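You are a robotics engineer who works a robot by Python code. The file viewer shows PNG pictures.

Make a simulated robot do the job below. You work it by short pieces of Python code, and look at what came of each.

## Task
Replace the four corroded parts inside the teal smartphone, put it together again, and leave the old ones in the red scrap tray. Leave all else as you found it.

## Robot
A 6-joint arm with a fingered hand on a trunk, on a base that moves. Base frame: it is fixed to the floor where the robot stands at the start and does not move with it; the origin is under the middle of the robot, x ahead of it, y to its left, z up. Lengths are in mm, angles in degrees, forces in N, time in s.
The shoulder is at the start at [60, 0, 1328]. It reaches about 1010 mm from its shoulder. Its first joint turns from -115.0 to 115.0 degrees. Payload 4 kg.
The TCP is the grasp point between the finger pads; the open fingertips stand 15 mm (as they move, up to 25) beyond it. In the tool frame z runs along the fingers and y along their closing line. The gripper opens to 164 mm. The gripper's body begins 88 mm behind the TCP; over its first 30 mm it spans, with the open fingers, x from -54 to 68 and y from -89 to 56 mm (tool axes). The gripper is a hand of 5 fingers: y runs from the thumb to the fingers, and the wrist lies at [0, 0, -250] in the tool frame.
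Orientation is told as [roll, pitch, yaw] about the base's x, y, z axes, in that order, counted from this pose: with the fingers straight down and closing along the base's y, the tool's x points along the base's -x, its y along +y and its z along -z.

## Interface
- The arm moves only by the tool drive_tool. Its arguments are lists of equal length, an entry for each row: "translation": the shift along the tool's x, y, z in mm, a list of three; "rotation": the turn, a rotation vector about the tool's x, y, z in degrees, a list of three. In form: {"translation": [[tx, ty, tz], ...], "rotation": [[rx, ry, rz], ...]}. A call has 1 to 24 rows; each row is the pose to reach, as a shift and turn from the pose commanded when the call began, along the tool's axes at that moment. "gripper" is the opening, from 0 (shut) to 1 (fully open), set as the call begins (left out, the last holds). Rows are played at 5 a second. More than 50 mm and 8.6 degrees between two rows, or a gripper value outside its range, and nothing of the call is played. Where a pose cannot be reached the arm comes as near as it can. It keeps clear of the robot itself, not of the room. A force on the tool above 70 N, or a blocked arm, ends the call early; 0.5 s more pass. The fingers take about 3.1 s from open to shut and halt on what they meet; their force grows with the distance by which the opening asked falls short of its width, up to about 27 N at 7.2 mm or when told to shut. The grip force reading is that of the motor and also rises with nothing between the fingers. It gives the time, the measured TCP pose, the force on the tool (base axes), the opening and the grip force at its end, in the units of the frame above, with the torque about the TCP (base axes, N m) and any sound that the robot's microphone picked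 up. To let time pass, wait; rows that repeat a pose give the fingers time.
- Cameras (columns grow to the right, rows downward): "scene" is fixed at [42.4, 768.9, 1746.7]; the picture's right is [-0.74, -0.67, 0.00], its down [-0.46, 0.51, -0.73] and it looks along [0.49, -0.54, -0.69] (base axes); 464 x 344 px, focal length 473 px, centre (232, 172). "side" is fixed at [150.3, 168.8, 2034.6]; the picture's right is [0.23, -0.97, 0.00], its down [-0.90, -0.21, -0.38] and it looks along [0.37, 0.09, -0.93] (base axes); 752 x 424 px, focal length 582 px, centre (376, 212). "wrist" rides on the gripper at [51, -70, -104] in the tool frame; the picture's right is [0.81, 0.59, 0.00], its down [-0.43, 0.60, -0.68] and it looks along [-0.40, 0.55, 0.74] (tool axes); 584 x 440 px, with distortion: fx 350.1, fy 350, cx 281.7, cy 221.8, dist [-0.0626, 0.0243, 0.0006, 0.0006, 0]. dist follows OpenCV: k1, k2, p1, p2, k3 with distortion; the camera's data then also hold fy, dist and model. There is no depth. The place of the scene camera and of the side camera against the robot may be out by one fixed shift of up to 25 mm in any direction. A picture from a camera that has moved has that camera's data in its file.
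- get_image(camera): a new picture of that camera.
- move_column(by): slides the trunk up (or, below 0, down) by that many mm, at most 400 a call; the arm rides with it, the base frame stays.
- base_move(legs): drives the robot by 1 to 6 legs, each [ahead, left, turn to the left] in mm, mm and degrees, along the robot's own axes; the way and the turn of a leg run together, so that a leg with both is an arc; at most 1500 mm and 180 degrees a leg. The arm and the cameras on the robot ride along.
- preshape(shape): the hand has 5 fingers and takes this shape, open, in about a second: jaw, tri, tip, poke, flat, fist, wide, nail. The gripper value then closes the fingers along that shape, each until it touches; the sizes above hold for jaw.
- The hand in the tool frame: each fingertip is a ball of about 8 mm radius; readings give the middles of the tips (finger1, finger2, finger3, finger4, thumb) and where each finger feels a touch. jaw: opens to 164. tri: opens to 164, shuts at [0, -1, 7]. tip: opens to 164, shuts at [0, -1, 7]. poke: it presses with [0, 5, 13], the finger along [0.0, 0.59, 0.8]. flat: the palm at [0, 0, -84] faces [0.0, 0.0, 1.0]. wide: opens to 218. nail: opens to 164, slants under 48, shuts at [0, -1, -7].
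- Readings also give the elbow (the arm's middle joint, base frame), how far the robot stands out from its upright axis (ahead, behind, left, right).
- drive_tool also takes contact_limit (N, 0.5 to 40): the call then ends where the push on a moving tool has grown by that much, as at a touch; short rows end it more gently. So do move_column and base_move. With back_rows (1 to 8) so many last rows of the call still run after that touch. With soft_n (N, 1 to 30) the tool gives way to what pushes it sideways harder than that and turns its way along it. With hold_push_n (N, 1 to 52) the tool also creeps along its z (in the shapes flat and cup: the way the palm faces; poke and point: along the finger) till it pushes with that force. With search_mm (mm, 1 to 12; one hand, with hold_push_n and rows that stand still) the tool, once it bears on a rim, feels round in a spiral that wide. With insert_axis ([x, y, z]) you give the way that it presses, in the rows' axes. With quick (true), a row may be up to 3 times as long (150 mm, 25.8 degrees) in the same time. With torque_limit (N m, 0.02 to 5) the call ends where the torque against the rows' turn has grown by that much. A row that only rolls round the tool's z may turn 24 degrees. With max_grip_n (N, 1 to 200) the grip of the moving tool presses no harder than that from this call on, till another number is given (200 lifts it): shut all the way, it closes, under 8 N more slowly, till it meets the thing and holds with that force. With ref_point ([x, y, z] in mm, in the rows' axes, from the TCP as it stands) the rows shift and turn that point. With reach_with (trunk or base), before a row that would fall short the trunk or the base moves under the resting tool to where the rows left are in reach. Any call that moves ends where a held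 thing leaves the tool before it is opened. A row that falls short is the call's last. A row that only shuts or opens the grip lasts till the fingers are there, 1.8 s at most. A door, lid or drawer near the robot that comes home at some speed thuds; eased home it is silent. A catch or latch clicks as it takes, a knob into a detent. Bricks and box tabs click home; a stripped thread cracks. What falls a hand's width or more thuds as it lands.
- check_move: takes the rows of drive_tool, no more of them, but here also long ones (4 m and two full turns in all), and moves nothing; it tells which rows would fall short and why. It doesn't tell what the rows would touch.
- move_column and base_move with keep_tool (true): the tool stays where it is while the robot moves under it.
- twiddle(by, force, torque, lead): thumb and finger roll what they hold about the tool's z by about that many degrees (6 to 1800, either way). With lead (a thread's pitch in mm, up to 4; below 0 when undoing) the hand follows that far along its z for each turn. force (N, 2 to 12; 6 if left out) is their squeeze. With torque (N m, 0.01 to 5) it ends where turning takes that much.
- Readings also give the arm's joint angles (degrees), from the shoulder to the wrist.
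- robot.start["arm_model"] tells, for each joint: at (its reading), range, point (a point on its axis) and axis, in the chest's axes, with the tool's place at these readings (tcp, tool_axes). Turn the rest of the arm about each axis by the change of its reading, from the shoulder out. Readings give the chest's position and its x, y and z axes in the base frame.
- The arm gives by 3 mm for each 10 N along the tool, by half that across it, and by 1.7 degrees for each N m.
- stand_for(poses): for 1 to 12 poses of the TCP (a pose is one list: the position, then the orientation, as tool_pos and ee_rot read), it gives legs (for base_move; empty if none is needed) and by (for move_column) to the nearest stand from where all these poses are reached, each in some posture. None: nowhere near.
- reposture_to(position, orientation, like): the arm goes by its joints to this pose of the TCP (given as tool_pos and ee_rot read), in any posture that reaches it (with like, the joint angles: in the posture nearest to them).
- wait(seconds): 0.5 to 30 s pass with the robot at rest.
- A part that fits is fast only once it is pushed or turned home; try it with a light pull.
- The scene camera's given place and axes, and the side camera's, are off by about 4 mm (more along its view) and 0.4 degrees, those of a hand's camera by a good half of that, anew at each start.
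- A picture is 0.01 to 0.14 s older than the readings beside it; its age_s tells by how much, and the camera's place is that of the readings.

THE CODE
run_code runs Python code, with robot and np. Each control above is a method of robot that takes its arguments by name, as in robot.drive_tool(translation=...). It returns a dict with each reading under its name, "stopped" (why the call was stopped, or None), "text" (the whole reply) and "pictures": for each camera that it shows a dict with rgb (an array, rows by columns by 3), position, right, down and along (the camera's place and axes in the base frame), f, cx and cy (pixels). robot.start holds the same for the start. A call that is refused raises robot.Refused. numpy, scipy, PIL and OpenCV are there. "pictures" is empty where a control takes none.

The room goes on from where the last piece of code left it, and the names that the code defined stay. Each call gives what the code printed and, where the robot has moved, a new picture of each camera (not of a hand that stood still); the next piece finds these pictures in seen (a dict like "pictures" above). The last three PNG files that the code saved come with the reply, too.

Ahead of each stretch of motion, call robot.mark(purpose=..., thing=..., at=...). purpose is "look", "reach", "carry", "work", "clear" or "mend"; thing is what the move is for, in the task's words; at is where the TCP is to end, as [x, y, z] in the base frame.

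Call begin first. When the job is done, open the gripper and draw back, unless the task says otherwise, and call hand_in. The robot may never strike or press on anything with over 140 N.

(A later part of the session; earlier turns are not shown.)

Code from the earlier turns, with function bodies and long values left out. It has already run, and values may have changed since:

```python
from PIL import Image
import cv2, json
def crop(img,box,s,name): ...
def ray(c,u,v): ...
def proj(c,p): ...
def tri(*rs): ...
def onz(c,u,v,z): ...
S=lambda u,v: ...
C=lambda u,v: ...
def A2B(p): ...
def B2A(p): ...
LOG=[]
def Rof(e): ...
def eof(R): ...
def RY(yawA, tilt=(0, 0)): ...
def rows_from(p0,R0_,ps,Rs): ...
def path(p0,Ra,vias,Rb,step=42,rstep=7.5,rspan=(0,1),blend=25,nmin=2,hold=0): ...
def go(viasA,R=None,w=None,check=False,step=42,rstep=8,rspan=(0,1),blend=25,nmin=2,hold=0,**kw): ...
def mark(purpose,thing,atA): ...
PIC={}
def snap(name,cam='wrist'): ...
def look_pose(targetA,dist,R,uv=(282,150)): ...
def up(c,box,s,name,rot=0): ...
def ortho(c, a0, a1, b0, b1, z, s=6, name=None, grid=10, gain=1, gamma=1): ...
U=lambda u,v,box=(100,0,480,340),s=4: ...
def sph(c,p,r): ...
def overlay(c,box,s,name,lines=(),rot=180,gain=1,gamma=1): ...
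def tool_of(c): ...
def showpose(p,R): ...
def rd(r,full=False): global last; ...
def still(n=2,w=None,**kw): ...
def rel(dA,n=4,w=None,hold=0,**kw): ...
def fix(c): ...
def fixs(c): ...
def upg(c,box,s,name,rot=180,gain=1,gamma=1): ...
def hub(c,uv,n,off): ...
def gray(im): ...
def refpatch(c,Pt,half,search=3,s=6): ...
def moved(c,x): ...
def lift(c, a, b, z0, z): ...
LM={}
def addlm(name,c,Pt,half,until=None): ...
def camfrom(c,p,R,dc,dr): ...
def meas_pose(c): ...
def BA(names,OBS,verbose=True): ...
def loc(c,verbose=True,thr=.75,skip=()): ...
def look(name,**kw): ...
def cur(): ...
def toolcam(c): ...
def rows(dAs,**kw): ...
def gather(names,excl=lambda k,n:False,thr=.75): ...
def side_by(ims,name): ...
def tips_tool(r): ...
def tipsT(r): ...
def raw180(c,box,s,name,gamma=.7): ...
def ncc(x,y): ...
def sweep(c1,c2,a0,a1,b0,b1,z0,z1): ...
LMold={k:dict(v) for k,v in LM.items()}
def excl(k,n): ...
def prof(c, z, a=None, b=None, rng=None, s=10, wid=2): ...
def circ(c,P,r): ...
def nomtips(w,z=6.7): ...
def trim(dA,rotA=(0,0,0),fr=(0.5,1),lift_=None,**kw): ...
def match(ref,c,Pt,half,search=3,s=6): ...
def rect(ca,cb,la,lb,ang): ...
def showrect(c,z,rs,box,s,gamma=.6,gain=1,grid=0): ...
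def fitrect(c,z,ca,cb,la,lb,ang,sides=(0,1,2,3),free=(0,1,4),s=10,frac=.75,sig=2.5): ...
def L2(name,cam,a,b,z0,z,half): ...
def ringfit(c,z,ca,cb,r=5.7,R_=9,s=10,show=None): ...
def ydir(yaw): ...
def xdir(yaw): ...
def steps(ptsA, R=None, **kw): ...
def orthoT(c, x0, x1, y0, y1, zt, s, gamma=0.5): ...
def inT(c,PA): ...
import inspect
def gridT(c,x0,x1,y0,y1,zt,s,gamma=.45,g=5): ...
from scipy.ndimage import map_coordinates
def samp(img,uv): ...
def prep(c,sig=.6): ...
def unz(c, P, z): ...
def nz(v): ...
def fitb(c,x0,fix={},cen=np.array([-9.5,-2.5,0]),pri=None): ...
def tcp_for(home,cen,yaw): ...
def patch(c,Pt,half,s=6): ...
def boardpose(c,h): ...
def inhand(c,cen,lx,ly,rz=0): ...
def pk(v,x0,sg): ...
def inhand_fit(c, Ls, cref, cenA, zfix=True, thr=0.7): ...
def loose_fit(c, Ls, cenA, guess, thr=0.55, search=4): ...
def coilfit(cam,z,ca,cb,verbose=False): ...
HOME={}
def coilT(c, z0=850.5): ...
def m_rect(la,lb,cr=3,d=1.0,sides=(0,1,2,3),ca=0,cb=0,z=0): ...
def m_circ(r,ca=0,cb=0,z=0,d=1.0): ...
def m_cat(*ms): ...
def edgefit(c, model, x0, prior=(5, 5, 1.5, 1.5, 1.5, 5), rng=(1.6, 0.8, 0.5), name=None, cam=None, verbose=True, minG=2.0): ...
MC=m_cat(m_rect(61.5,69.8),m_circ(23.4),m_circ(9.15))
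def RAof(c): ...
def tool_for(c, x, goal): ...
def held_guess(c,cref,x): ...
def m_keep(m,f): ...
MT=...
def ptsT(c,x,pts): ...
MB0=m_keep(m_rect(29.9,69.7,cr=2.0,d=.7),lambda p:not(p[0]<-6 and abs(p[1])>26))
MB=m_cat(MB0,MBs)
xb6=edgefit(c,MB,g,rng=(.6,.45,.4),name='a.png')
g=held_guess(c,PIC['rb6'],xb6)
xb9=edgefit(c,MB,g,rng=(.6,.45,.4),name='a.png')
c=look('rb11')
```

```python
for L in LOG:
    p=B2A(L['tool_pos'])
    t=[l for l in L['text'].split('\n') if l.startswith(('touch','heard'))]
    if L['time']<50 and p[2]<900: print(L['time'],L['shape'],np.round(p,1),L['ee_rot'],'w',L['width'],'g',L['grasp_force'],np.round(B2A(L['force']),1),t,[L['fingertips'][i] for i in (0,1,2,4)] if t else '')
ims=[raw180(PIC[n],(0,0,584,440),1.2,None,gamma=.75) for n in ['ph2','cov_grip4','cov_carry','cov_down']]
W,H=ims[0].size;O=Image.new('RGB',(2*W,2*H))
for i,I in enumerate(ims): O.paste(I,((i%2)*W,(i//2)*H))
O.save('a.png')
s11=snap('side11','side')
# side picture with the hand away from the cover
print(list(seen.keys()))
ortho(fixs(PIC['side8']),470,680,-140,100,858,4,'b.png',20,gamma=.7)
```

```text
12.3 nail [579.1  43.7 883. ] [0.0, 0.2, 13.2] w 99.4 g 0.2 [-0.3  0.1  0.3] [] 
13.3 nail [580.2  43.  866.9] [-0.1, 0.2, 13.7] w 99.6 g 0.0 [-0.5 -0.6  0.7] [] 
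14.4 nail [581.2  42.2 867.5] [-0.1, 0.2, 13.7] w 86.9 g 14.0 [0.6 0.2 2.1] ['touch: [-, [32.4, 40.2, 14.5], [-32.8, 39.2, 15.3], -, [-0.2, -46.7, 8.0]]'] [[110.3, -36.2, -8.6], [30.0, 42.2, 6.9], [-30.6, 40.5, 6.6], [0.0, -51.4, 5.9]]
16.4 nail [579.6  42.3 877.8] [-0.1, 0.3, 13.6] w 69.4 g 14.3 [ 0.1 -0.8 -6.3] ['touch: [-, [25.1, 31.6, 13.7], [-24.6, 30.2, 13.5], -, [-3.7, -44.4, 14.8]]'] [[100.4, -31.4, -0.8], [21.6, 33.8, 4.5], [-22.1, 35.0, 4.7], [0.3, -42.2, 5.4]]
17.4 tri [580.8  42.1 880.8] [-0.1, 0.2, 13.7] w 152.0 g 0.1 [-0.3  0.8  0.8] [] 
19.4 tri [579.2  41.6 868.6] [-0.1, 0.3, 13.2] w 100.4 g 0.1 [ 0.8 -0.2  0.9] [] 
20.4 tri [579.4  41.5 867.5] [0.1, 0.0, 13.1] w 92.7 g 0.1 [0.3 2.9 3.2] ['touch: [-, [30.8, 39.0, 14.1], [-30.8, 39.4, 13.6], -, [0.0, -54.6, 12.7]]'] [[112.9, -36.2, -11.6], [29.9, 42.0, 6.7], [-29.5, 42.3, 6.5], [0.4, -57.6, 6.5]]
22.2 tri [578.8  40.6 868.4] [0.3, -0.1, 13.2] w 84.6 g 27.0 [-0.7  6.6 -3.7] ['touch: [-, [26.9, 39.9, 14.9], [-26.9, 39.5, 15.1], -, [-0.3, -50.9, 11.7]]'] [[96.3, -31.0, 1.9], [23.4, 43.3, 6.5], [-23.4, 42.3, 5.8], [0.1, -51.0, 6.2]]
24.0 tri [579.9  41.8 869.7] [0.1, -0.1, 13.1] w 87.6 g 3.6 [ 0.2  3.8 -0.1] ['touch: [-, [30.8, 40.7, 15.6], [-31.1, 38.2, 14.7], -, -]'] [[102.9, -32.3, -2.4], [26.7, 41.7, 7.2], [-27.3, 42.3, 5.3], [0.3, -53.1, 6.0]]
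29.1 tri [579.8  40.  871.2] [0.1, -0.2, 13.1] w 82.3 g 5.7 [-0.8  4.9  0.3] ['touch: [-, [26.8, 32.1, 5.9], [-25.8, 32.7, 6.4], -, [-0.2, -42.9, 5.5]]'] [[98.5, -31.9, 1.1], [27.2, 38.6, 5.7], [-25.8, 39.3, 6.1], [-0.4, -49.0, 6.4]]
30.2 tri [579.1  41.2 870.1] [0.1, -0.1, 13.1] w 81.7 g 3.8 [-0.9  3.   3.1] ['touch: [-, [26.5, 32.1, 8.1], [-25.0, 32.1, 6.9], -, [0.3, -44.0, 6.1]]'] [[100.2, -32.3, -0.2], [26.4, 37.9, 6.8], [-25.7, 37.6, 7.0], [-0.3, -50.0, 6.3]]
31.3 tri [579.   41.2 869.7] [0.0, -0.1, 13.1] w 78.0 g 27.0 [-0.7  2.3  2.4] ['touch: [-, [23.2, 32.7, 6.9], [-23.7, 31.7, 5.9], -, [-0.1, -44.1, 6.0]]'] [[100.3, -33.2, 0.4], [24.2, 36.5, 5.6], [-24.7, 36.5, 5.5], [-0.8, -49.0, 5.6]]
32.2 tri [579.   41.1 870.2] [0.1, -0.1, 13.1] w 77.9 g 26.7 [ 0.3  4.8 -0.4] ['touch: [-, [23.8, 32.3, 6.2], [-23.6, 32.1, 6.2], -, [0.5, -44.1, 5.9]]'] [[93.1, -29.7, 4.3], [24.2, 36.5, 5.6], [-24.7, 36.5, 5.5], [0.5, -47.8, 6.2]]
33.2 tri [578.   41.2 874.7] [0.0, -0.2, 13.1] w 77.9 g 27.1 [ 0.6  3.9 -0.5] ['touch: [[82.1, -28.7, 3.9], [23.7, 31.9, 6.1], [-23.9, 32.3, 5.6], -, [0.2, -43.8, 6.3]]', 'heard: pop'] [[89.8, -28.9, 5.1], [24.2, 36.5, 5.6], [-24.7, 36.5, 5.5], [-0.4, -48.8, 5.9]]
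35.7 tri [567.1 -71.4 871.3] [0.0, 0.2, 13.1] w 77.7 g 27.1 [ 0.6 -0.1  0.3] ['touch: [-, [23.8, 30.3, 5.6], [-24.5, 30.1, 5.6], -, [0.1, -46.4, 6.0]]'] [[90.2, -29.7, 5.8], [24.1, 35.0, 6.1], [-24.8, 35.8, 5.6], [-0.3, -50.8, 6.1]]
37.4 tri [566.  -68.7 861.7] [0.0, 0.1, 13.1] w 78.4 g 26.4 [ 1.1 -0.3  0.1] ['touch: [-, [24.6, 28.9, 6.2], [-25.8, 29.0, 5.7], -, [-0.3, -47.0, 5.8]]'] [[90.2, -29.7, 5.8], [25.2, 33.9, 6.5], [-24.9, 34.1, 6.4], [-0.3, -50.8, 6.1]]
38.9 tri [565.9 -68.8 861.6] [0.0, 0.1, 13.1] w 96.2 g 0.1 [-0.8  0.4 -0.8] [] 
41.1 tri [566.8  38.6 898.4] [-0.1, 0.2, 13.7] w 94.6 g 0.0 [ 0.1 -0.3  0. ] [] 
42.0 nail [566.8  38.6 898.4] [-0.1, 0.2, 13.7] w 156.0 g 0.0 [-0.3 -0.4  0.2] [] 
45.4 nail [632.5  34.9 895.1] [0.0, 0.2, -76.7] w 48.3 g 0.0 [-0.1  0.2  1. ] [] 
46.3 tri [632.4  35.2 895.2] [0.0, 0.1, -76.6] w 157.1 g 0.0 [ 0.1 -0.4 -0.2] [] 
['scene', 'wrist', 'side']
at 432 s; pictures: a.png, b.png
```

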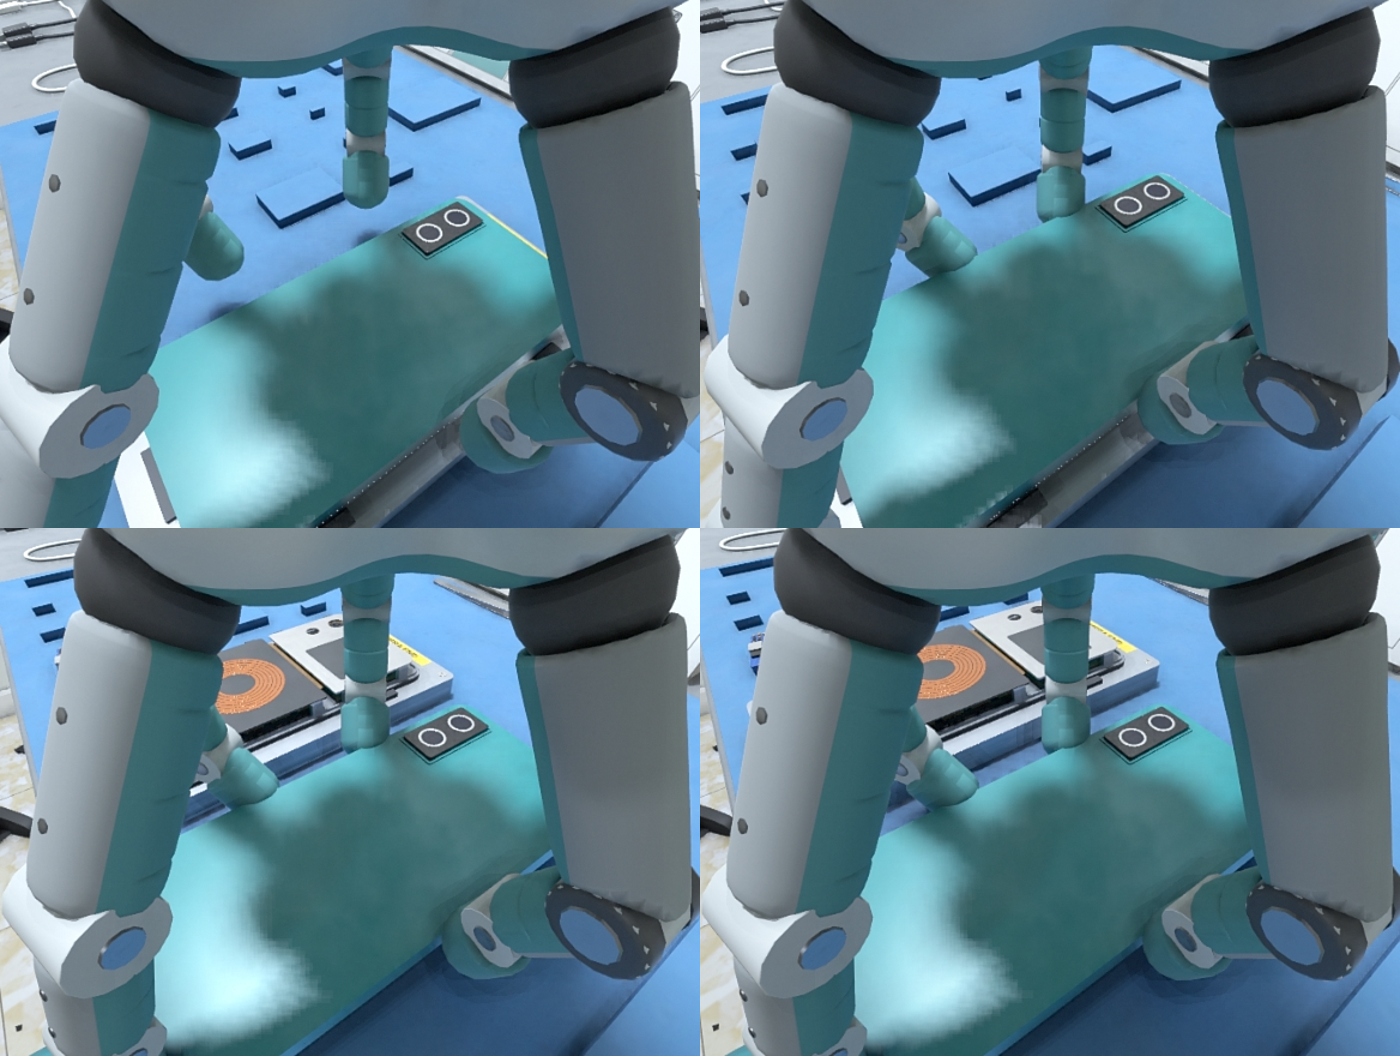

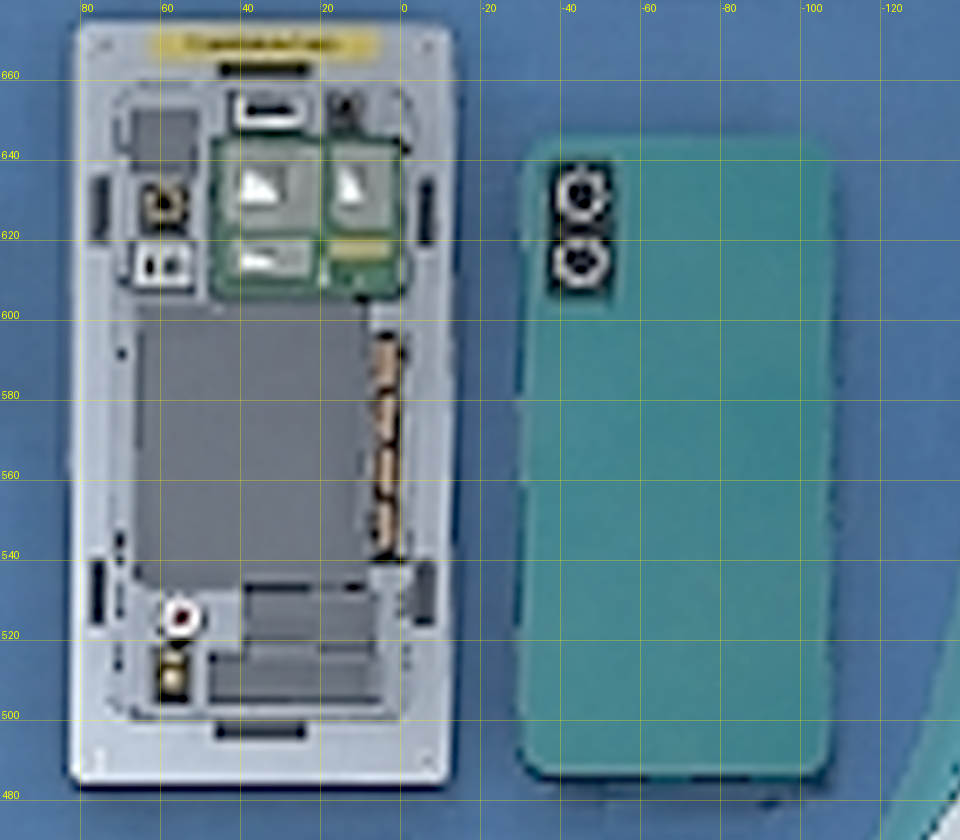

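```python
for k in ['sim','shB','shA','shA2','cam2','gold','shC','motor','jack','shB2','ear','fcam','shA3']:
    if k in LM: LMold[k]=LM.pop(k)
print(list(LM))
ims=[]
for n in ['ph1','ph2','cov_pre','cov_grip4']:
    HOME[n]=loc(dict(PIC[n]),verbose=True,skip=('coil','coil2'))
    ims.append(showrect(HOME[n]['cam'],867.5,[rect(577.7,34.7,158,76,0)],(485,675,-18,88),3.5,gamma=.7,grid=20))
W,H=ims[0].size;O=Image.new('RGB',(4*W,H))
for i,I in enumerate(ims): O.paste(I,(i*W,0))
O.save('a.png')
ims=[]
for n in ['nba12','rc1','rc13','rt8']:
    ims.append(showrect(PIC[n]['cam'],858.5,[rect(564.7,-68,158,76,0)],(475,665,-115,-5),3.4,gamma=.7,grid=20))
W,H=ims[0].size;O=Image.new('RGB',(4*W,H))
for i,I in enumerate(ims): O.paste(I,(i*W,0))
O.save('b.png')
```

```text
['scFL', 'labL', 'txt', 'clampL1', 'R1', 'scNL', 'clampN1', 's5b', 'scFL0', 'scNL9', 'clampNL1', 'clampNL2', 'scNR', 'labR', 'scFR', 'coil', 'coil2']
LOC A [580.91  49.59 924.25] rot [ 0.26 -0.4  -0.07] corr [ 0.3   0.85 -1.15] n 3 rms px 0.21 ['scNL', 's5b', 'scNL9']
LOC A [579.57  43.13 883.22] rot [-0.02  0.15 -0.14] corr [0. 0. 0.] n 0 rms px -1.00 []
LOC A [580.45  42.5  866.92] rot [-0.11  0.17  0.39] corr [0. 0. 0.] n 0 rms px -1.00 []
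LOC A [579.67  40.37 870.27] rot [ 0.02 -0.11 -0.15] corr [0. 0. 0.] n 0 rms px -1.00 []
at 432 s; pictures: a.png, b.png
```

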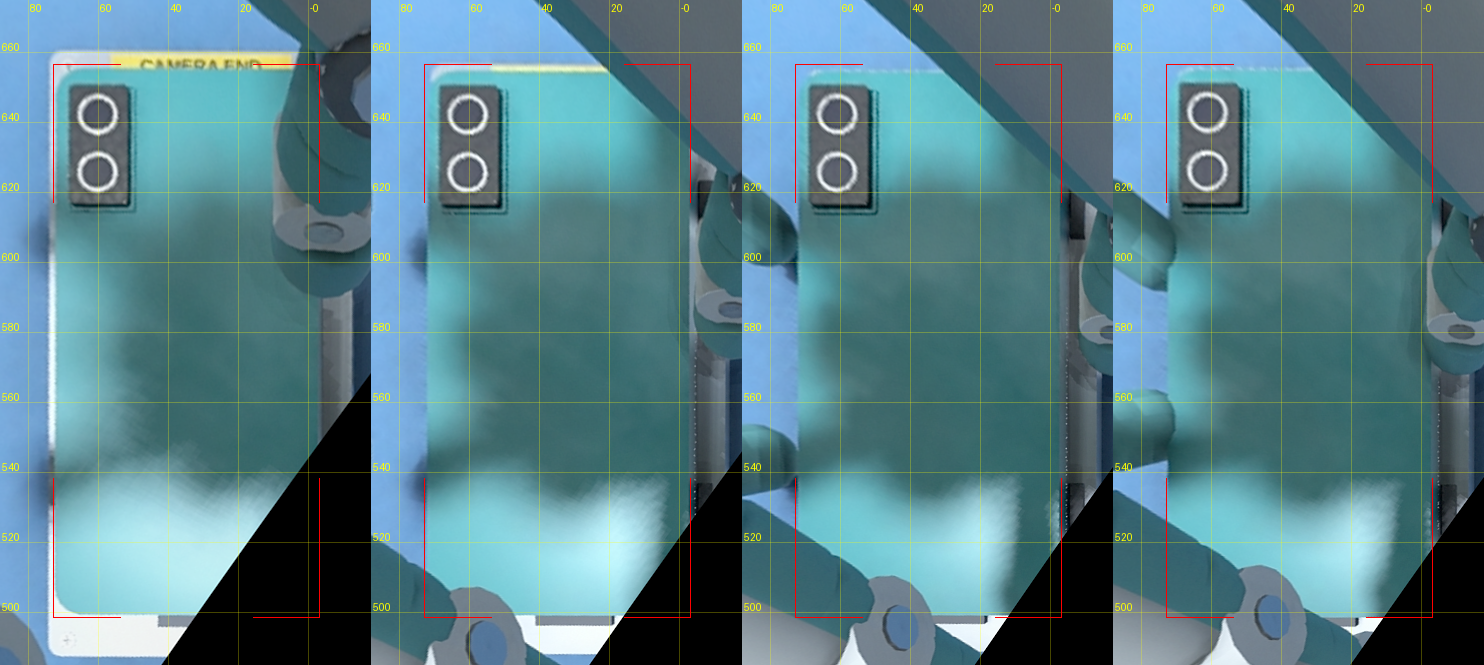

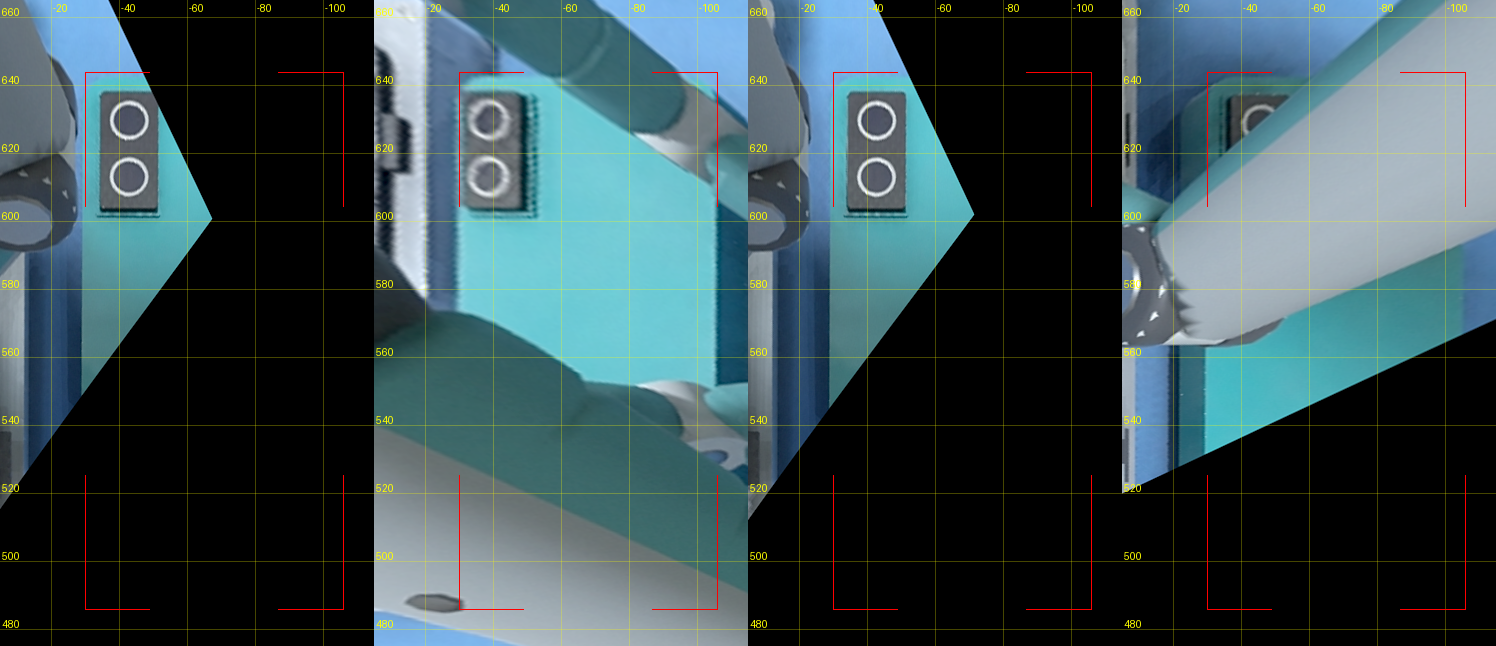

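```python
def ringpos(cam,z,ca,cb,r0=5.4):
    s=10;Rr=10; im=ortho(cam,ca-Rr,ca+Rr,cb-Rr,cb+Rr,z,s).astype(np.float32)[...,0]; im=cv2.GaussianBlur(im,(0,0),2)
    th=np.radians(np.arange(0,360,4))
    from scipy.optimize import minimize
    f=lambda x:-map_coordinates(im,[(Rr-x[0]-x[2]*np.cos(th))*s-.5,(Rr-x[1]-x[2]*np.sin(th))*s-.5],order=1).mean()
    best=min(((f([i,j,r0]),i,j) for i in np.arange(-3,3.1,.3) for j in np.arange(-3,3.1,.3)))
    x=minimize(f,[best[1],best[2],r0],method='Nelder-Mead',options=dict(initial_simplex=np.array([best[1],best[2],r0])+np.vstack([np.zeros(3),np.eye(3)*.2]))).x
    return np.round([ca+x[0],cb+x[1],x[2]],2).tolist()
for z in (860,861):
    for n in ['nba12','rc13','rc1','rc5']: print(z,n,ringpos(PIC[n]['cam'],z,628,-42),ringpos(PIC[n]['cam'],z,611.5,-42))
for z in (869,870):
    for n in ['ph1','ph2','cov_pre']: print(z,n,ringpos(HOME[n]['cam'],z,640.5,59),ringpos(HOME[n]['cam'],z,624,59))
def edges_b(cam,z,a,b0,b1,hw=5):
    im=ortho(cam,a-hw,a+hw,b0,b1,z,10).astype(np.float32).mean(0); im=cv2.GaussianBlur(im[None],(0,0),1.5)[0]; g=np.linalg.norm(np.gradient(im,axis=0),axis=1)
    return [(round(b1-(i+.5)/10,2),round(float(g[i]),1)) for i in range(2,len(g)-2) if g[i]>1.2 and g[i]>=g[i-1] and g[i]>g[i+1]]
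def edges_a(cam,z,b,a0,a1,hw=5):
    im=ortho(cam,a0,a1,b-hw,b+hw,z,10).astype(np.float32).mean(1); im=cv2.GaussianBlur(im[None],(0,0),1.5)[0]; g=np.linalg.norm(np.gradient(im,axis=0),axis=1)
    return [(round(a1-(i+.5)/10,2),round(float(g[i]),1)) for i in range(2,len(g)-2) if g[i]>1.2 and g[i]>=g[i-1] and g[i]>g[i+1]]
print('parked left', edges_b(PIC['nba12']['cam'],858,575,-34,-8), edges_b(PIC['rc1']['cam'],858,590,-34,-20), edges_b(PIC['rt8']['cam'],858,548,-34,-18))
print('parked right', edges_b(PIC['rc1']['cam'],858,580,-116,-100), edges_b(PIC['rt8']['cam'],858,584,-112,-100))
cam=HOME['ph1']['cam']
print('home', edges_b(cam,867.3,570,68,80),edges_b(cam,867.3,570,-10,2),edges_a(cam,867.3,50,494,504),edges_a(cam,867.3,30,650,660))
print('lens', edges_b(cam,869.6,632,46,72,hw=1),edges_a(cam,869.6,66,610,654,hw=1))
```

```text
860 nba12 [628.25, -42.89, 5.09] [611.81, -42.81, 5.06]
860 rc13 [628.2, -42.78, 5.08] [611.73, -42.68, 5.08]
860 rc1 [628.33, -41.35, 5.07] [611.86, -41.23, 5.1]
860 rc5 [628.6, -40.91, 5.13] [612.1, -40.8, 5.1]
861 nba12 [627.34, -42.78, 5.05] [611.04, -42.71, 5.02]
861 rc13 [627.32, -42.71, 5.03] [610.98, -42.61, 5.04]
861 rc1 [627.41, -43.03, 5.04] [611.07, -42.92, 5.07]
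861 rc5 [627.67, -42.63, 5.09] [611.3, -42.5, 5.05]
869 ph1 [641.27, 59.32, 5.04] [624.94, 59.36, 5.06]
869 ph2 [640.84, 59.28, 5.02] [624.52, 59.32, 5.03]
869 cov_pre [640.79, 59.54, 5.05] [624.45, 59.6, 5.01]
870 ph1 [640.55, 58.81, 5.01] [624.34, 58.87, 5.02]
870 ph2 [639.89, 58.55, 4.97] [623.71, 58.6, 4.99]
870 cov_pre [639.74, 58.71, 5.0] [623.53, 58.78, 4.98]
parked left [(-9.05, 1.9), (-10.45, 1.9), (-11.35, 2.2), (-12.05, 27.8), (-13.45, 6.8), (-17.85, 1.4), (-18.35, 1.6), (-22.75, 1.6), (-24.65, 3.6), (-29.05, 17.1), (-29.75, 1.4)] [(-20.35, 6.5), (-21.95, 1.3), (-28.75, 9.6), (-30.95, 1.3)] [(-18.95, 12.5), (-21.25, 2.2), (-22.25, 10.6), (-28.95, 1.7), (-29.85, 15.8)]
parked right [(-103.55, 1.7), (-104.95, 16.9), (-106.55, 1.4), (-114.95, 3.1)] []
home [(75.25, 2.5), (74.15, 22.9), (72.35, 19.8), (71.25, 2.0)] [(-2.75, 1.5), (-3.75, 4.4), (-4.45, 2.5), (-6.55, 1.2), (-9.45, 3.2)] [(499.35, 18.9)] [(659.65, 8.0), (658.15, 11.8), (657.15, 4.1), (655.85, 7.2)]
lens [(70.85, 13.2), (69.65, 1.4), (68.15, 2.3), (67.25, 15.6), (66.25, 2.2), (56.55, 1.3), (50.55, 10.3), (49.65, 23.8), (48.75, 9.3), (47.95, 9.8)] [(653.35, 9.5), (649.15, 10.8), (641.75, 1.4), (635.75, 1.4), (633.35, 1.4), (631.85, 1.5), (629.95, 1.2), (625.35, 1.3), (623.25, 2.9), (621.35, 2.0), (619.65, 1.3), (618.65, 1.9), (617.35, 1.2), (615.95, 8.1), (614.95, 7.9), (613.75, 3.3), (612.95, 3.3)]
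at 432 s; pictures: none, as the robot has not moved
```

```python
MV_lens=m_cat(m_rect(33.2,16.8,cr=1.5,d=.8,ca=54.8,cb=24.35,z=2.55),*[m_circ(r_,a_,24.4,2.55,d=.7) for a_ in(63.0,46.65) for r_ in(5.65,4.5)])
MV_out=m_rect(157,75.9,cr=11,d=1.5)
src=inspect.getsource(edgefit).replace("minG=2.0):","minG=2.0,noteal=False,keep=None):").replace("ok&=~teal.any(1)","ok&=(~teal.any(1))|noteal\n        if keep is not None: ok&=np.array([keep(p) for p in P])")
exec(src)
tgV=np.array([565.3,-62.0,862.8])
vias=[[526,32,891],[540,10,894],[562,-52,892],tgV+[0,0,20],tgV+[0,0,14]]
mark('reach','back cover',tgV+[0,0,14])
r=rows([[0,0,3],[1,-0.5,7]])
go(vias,RY(-0.3),step=10,blend=8,rspan=(0.05,.85),check=True)
r=go(vias,RY(-0.3),w=87,step=10,blend=8,rspan=(0.05,.85))
c=look('rv1'); print(r['fingertips'])
MV=m_cat(MV_lens,MV_out)
xv=edgefit(c,MV,[564.3,-66.85,858.3,0,0,-0.28],rng=(1.0,.55,.45),noteal=True,name='a.png')
```

```text
t 433.0 A [522.49  35.09 886.5 ] rot [ -0.32   0.28 -90.43] read [522.36  34.97 886.9 ] F [0.47 1.12 0.2 ] M [ 0.    0.   -0.03] w 10.6 g 0.1 []
19 every row is in reach
fingertips at the last pose, as now bent (base frame): [[466.0, 11.0, 884.0], [555.0, 78.0, 870.0], [570.0, 81.0, 870.0], [683.0, 58.0, 888.0], [567.0, 56.0, 871.0]]
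t 437.0 A [565.14 -62.3  876.68] rot [-0.1   0.22 -0.49] read [564.7  -62.79 875.6 ] F [-0.09 -0.39 -0.4 ] M [ 0.03 -0.01  0.  ] w 86.9 g 0.2 []
LOC A [565.14 -62.3  876.68] rot [-0.1   0.22 -0.49] corr [0. 0. 0.] n 0 rms px -1.00 []
[[109.0, -34.9, -7.3], [30.2, 40.8, 5.8], [-30.0, 40.8, 5.1], [-112.7, -36.8, -10.8], [0.2, -50.6, 6.5]]
edgefit [564.05 -67.22 858.65  -0.04   0.01  -0.33] n 390 of 550 med px 0.14
at 437 s; pictures: scene, wrist, side, a.png
```

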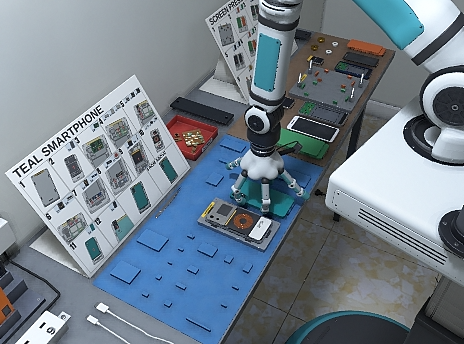

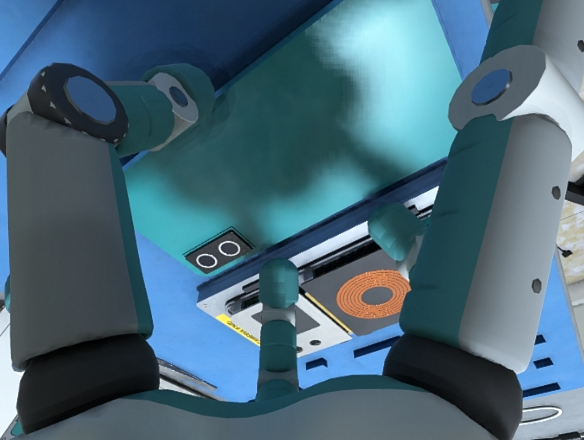

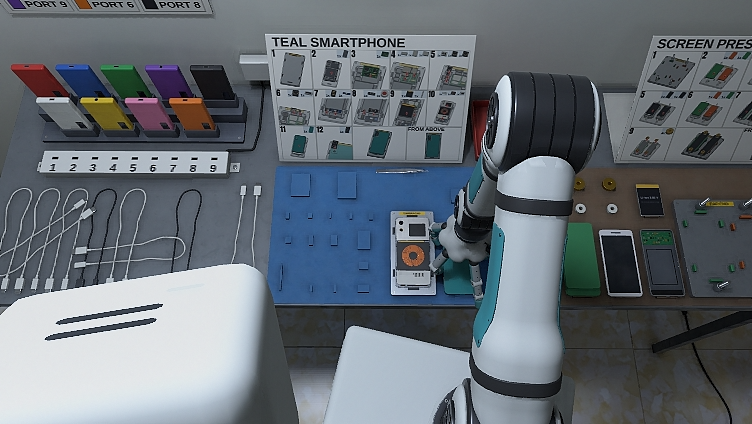

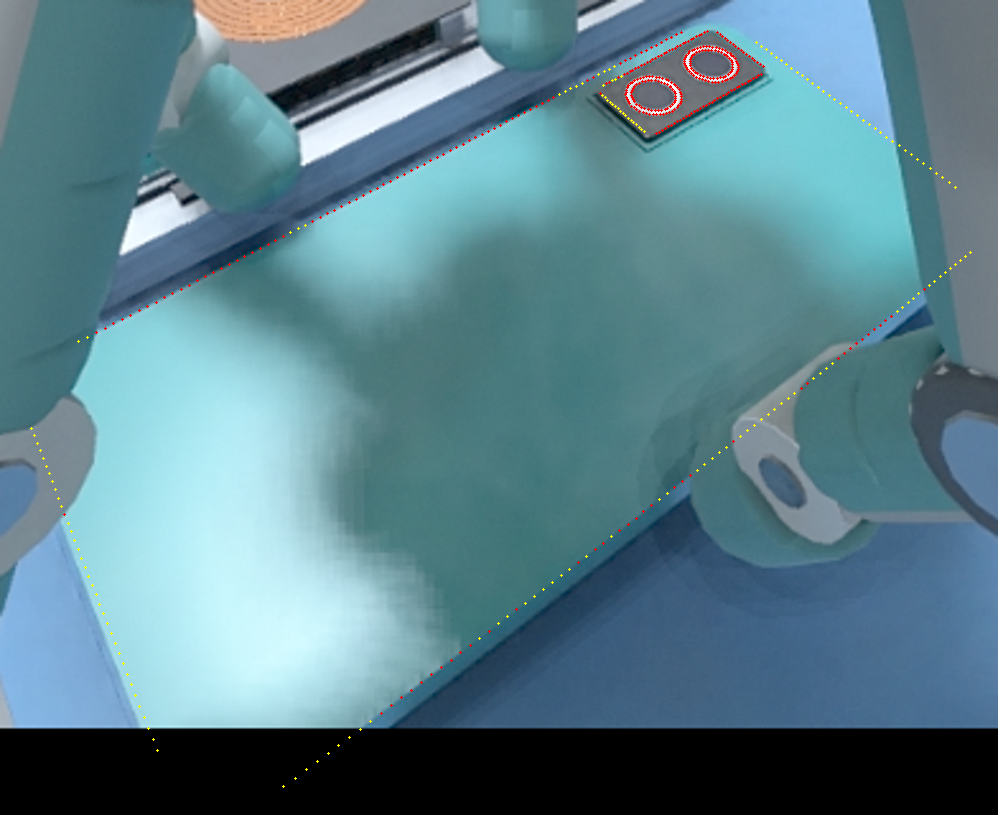

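```python
tgV=np.array([565.1,-62.5,862.8])
mark('reach','back cover',tgV)
r=steps([tgV+[0,0,10],tgV+[0,0,6],tgV+[0,0,3],tgV+[0,0,1.2],tgV],RY(-0.35),nrot=1,contact_limit=3,w=90)
c=look('rv2'); print(r['fingertips'])
xv2=edgefit(c,MV,xv,rng=(1.4,.7,.5),noteal=True,name='a.png'); ptsT(c,xv2,[(0,-37.95),(27,37.95),(-27,37.95)])
```

```text
t 439.1 A [564.64 -62.89 862.33] rot [ 0.15 -0.24 -0.35] read [565.36 -63.05 862.1 ] F [-0.56 -1.51 -0.4 ] M [-0.01  0.02  0.03] w 89.3 g 0.0 ['touch: [-, [30.8, 49.4, 10.2], [-32.2, 50.7, 11.5], -, -]']
LOC A [564.64 -62.89 862.33] rot [ 0.15 -0.24 -0.35] corr [ 0.  0. -0.] n 0 rms px -1.00 []
[[108.7, -35.4, -8.5], [30.8, 42.1, 7.0], [-31.3, 41.9, 7.0], [-112.7, -36.8, -10.8], [0.4, -53.1, 5.5]]
edgefit [563.05 -67.7  858.96  -0.73   0.08  -0.21] n 430 of 550 med px 0.15
[[1.48, -42.77, 2.77], [-25.33, 33.18, 4.09], [28.67, 33.05, 3.79]]
at 439 s; pictures: scene, wrist, side, a.png
```

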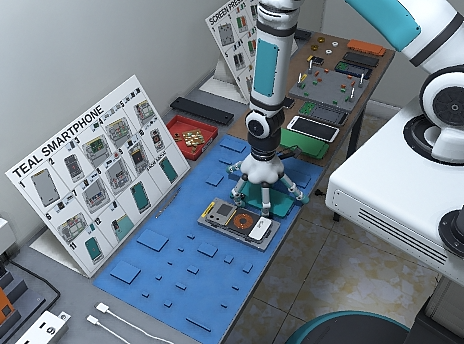

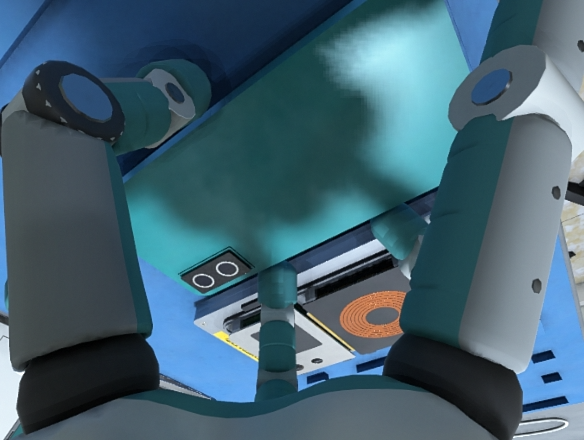

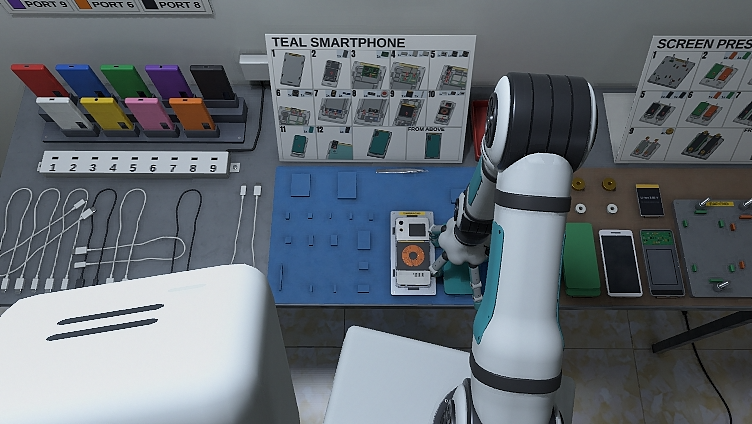

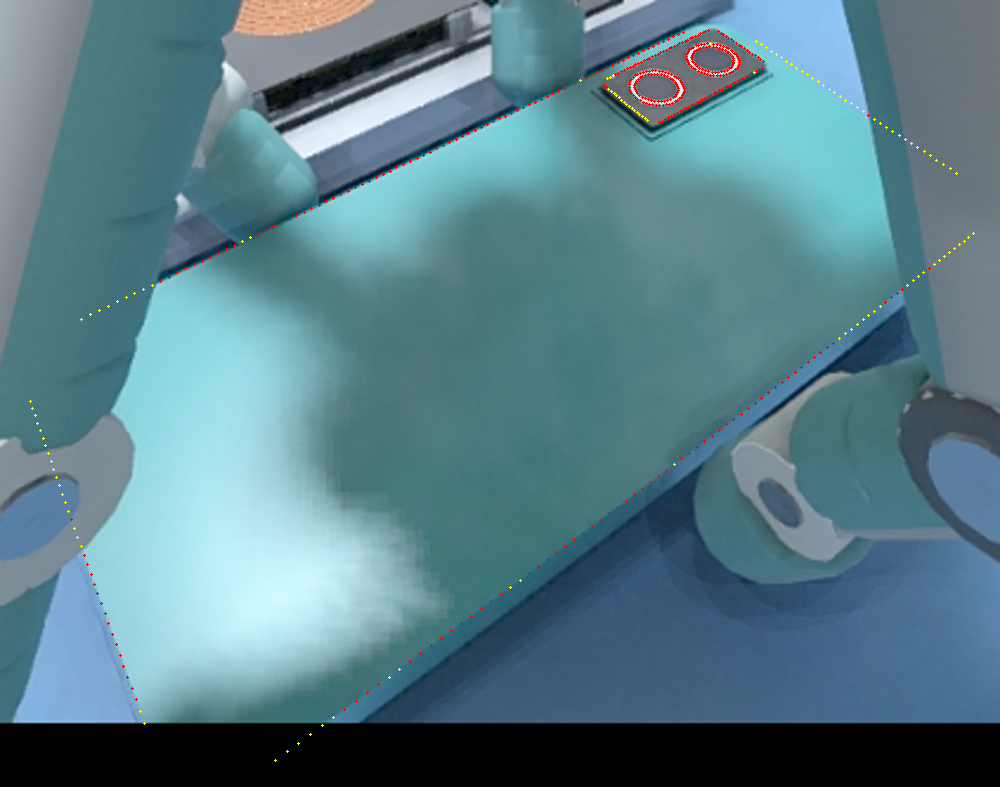

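```python
r=still(2,w=72,max_grip_n=4)
c=look('rv3'); print(r['fingertips'])
xv3=edgefit(c,MV,xv2,rng=(1.4,.7,.5),noteal=True,name='a.png'); ptsT(c,xv3,[(0,-37.95),(27,37.95),(-27,37.95)])
```

```text
t 440.4 A [564.59 -62.54 862.33] rot [ 0.15 -0.23 -0.42] read [565.23 -62.71 862.1 ] F [ 0.18 -0.56 -0.2 ] M [-0.03 -0.    0.  ] w 82.1 g 4.5 ['mean force: [0.08, -0.4, 0.03]', 'touch: [-, [29.2, 32.9, 5.9], [-28.7, 33.7, 7.0], -, [-0.5, -42.5, 5.7]]']
LOC A [564.59 -62.54 862.33] rot [ 0.15 -0.23 -0.42] corr [0. 0. 0.] n 0 rms px -1.00 []
[[103.9, -34.1, -3.7], [28.9, 40.0, 6.0], [-27.8, 40.0, 6.5], [-103.2, -33.2, -1.9], [0.0, -49.2, 5.8]]
edgefit [562.93 -67.08 859.05  -0.51   0.09  -0.07] n 418 of 550 med px 0.15
[[1.41, -42.52, 2.82], [-25.12, 33.54, 3.84], [28.88, 33.21, 3.54]]
at 440 s; pictures: scene, wrist, side, a.png
```

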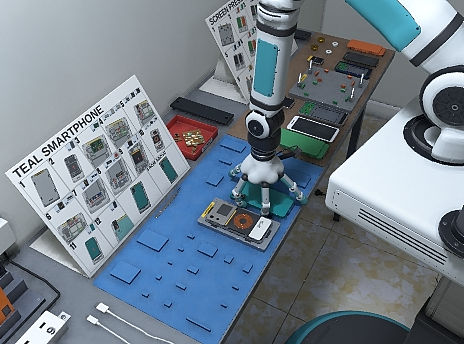

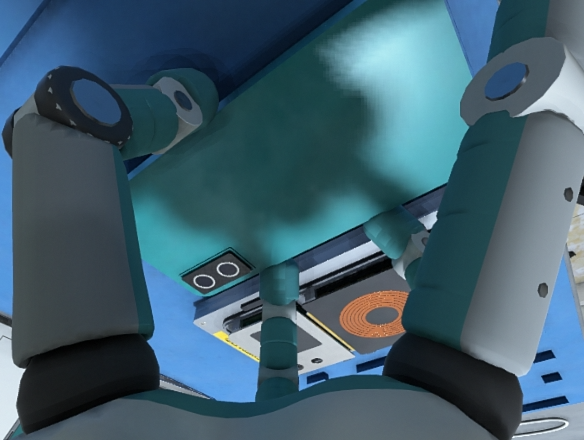

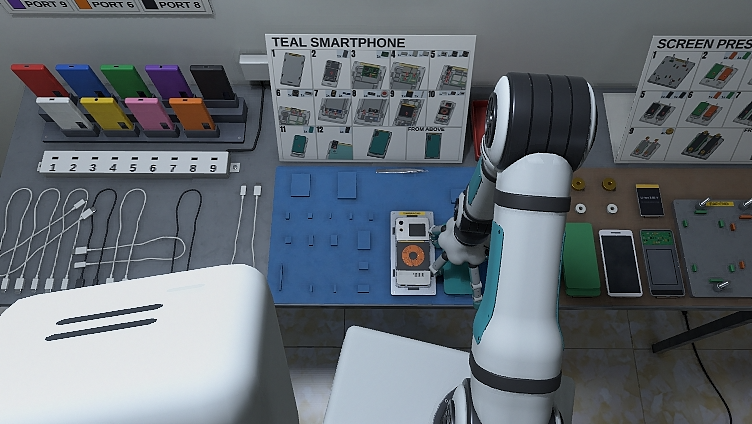

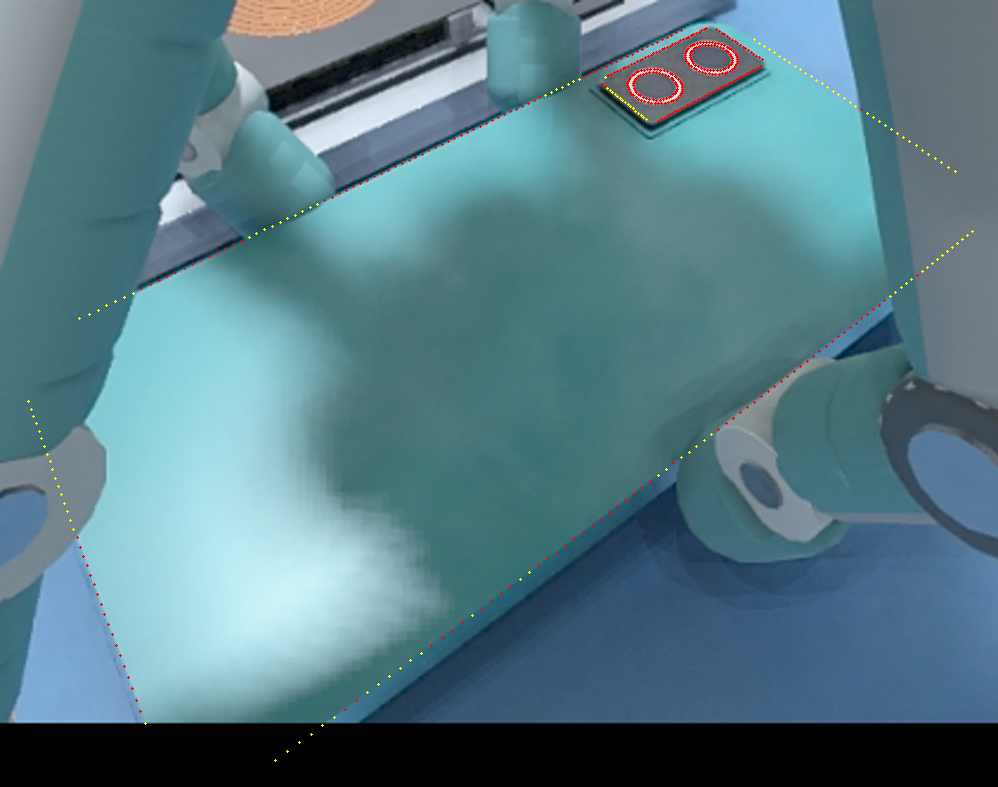

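```python
for n in ['rb10','rb11']:
    x=edgefit(PIC[n],MT,[626.2,34.6,865.5,0,0,0],rng=(1.2,.7,.5),prior=(5,5,.3,.3,.3,3))
x=edgefit(PIC['rb10'],MC,[565.6,34.8,865.8,0,0,0],rng=(1.0,.7,.5))
I1=showrect(PIC['rv1']['cam'],865.5,[rect(626.2,34.6,51.8,69.7,0),rect(565.8,34.8,61.4,69.8,0),rect(518.1,34.75,29.9,69.7,0)],(490,680,-20,90),5,gamma=.8,grid=0)
I2=showrect(PIC['rb10']['cam'],865.5,[rect(626.2,34.6,51.8,69.7,0),rect(565.8,34.8,61.4,69.8,0),rect(518.1,34.75,29.9,69.7,0)],(490,680,-20,90),5,gamma=.8,grid=0)
s12=snap('side12','side'); I3=ortho(fixs(s12),490,680,-20,90,865.5,5,'',0,gamma=.9)
O=Image.new('RGB',(3*I1.width,I1.height))
for i,I in enumerate([I1,I2,I3]): O.paste(I,(i*I1.width,0))
O.save('a.png')
raw180(PIC['rv1'],(150,60,400,250),5,'b.png',gamma=.7)
```

```text
edgefit [625.65  34.68 866.27   0.14  -0.23   0.55] n 133 of 367 med px 0.09
edgefit [627.25  33.76 865.24   0.61  -0.74   1.22] n 116 of 367 med px 0.08
edgefit [565.56  34.77 865.95   0.74  -0.62   0.28] n 186 of 446 med px 0.13
at 440 s; pictures: a.png, b.png
```

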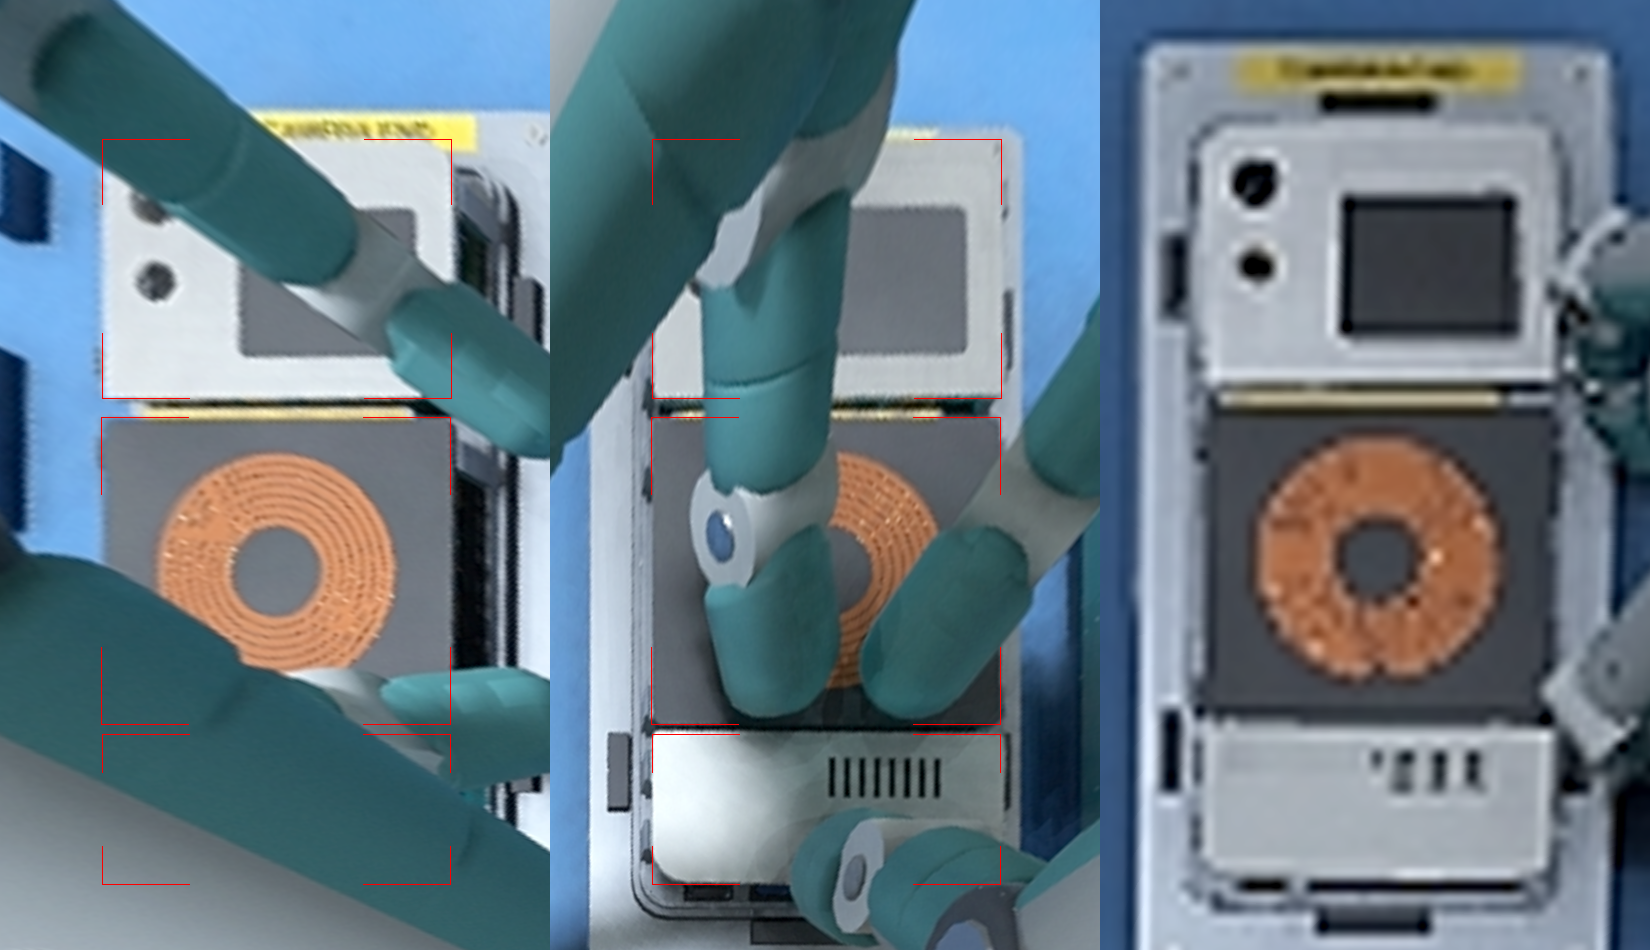

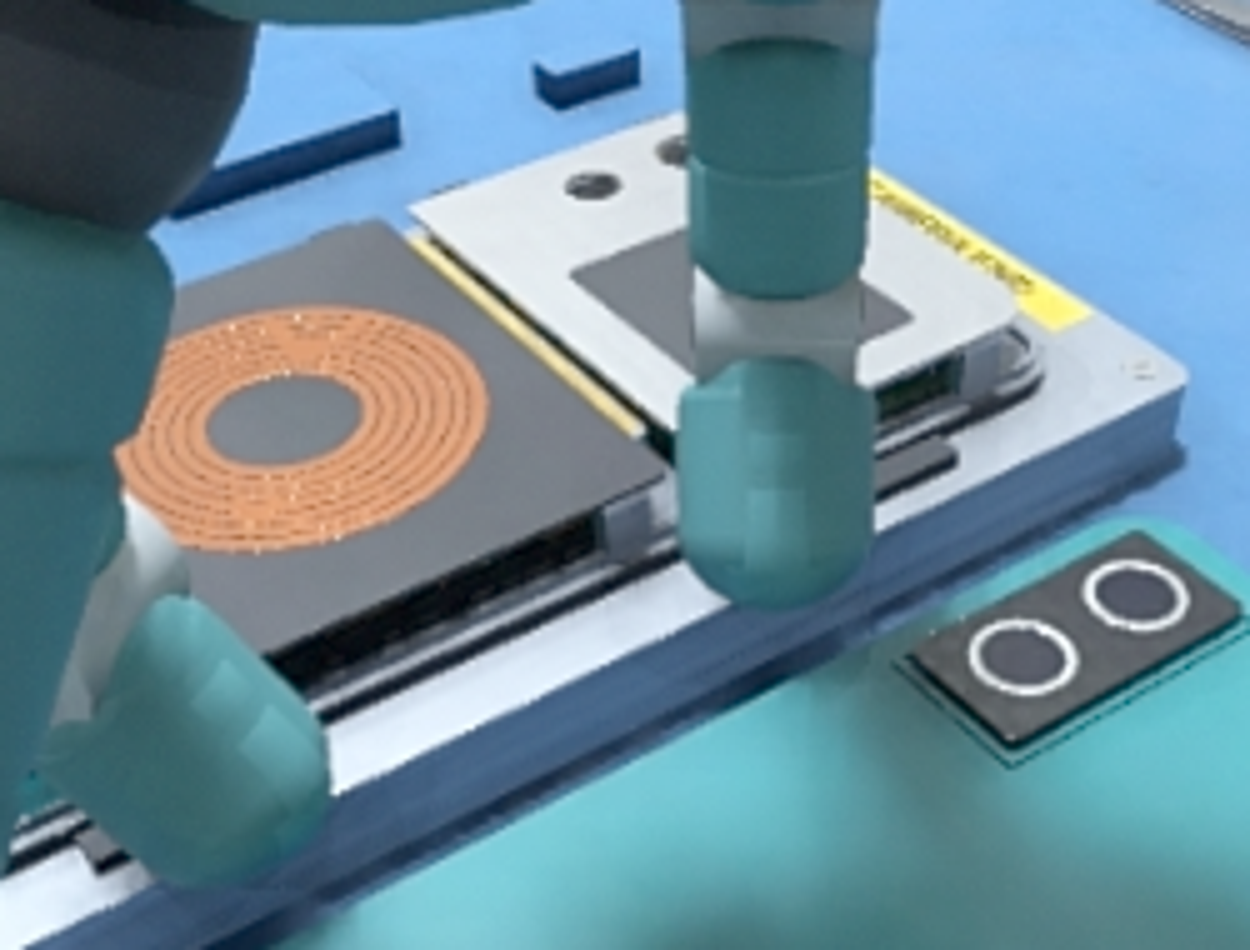

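```python
I1=ortho(HOME['pl1']['cam'],470,790,70,330,849.2,2.6,'',20,gamma=.7)
I2=ortho(HOME['ph2']['cam'],470,790,70,330,849.2,2.6,'',20,gamma=.7)
O=Image.new('RGB',(2*I1.width,I1.height)); O.paste(I1,(0,0)); O.paste(I2,(I1.width,0)); O.save('a.png')
ims=[ortho(cam,480,660,-30,90,857.4,4,'',20,gamma=.7) for cam in (HOME['pl1']['cam'],HOME['ph2']['cam'],HOME['cov_grip4']['cam'])]
O=Image.new('RGB',(3*ims[0].width,ims[0].height))
for i,I in enumerate(ims): O.paste(I,(i*I.width,0))
O.save('b.png')
print({k:(np.round(v['P'],1).tolist(),v['half']) for k,v in LM.items()})
```

```text
{'scFL': ([665.9, 75.2, 855.1], 6.5), 'labL': ([668.1, 61.7, 855.0], 4), 'txt': ([667.0, 46.5, 854.9], 3.5), 'clampL1': ([631.6, 75.9, 857.5], 4), 'R1': ([695.8, -54.3, 848.4], 7), 'scNL': ([489.7, 76.0, 855.0], 7), 'clampN1': ([496.5, 46.3, 857.3], 4), 's5b': ([654.7, 121.4, 848.1], 6), 'scFL0': ([665.2, 75.1, 855.2], 6), 'scNL9': ([489.7, 75.6, 855.0], 7), 'clampNL1': ([537.4, 75.5, 857.4], 4), 'clampNL2': ([523.8, 75.5, 856.5], 4), 'scNR': ([489.3, -5.4, 855.1], 5.5), 'labR': ([665.8, 19.8, 855.0], 4), 'scFR': ([665.8, -5.7, 855.1], 4.5), 'coil': ([566.0, 34.8, 865.5], 11), 'coil2': ([582.0, 50.0, 865.5], 6)}
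at 440 s; pictures: a.png, b.png
```

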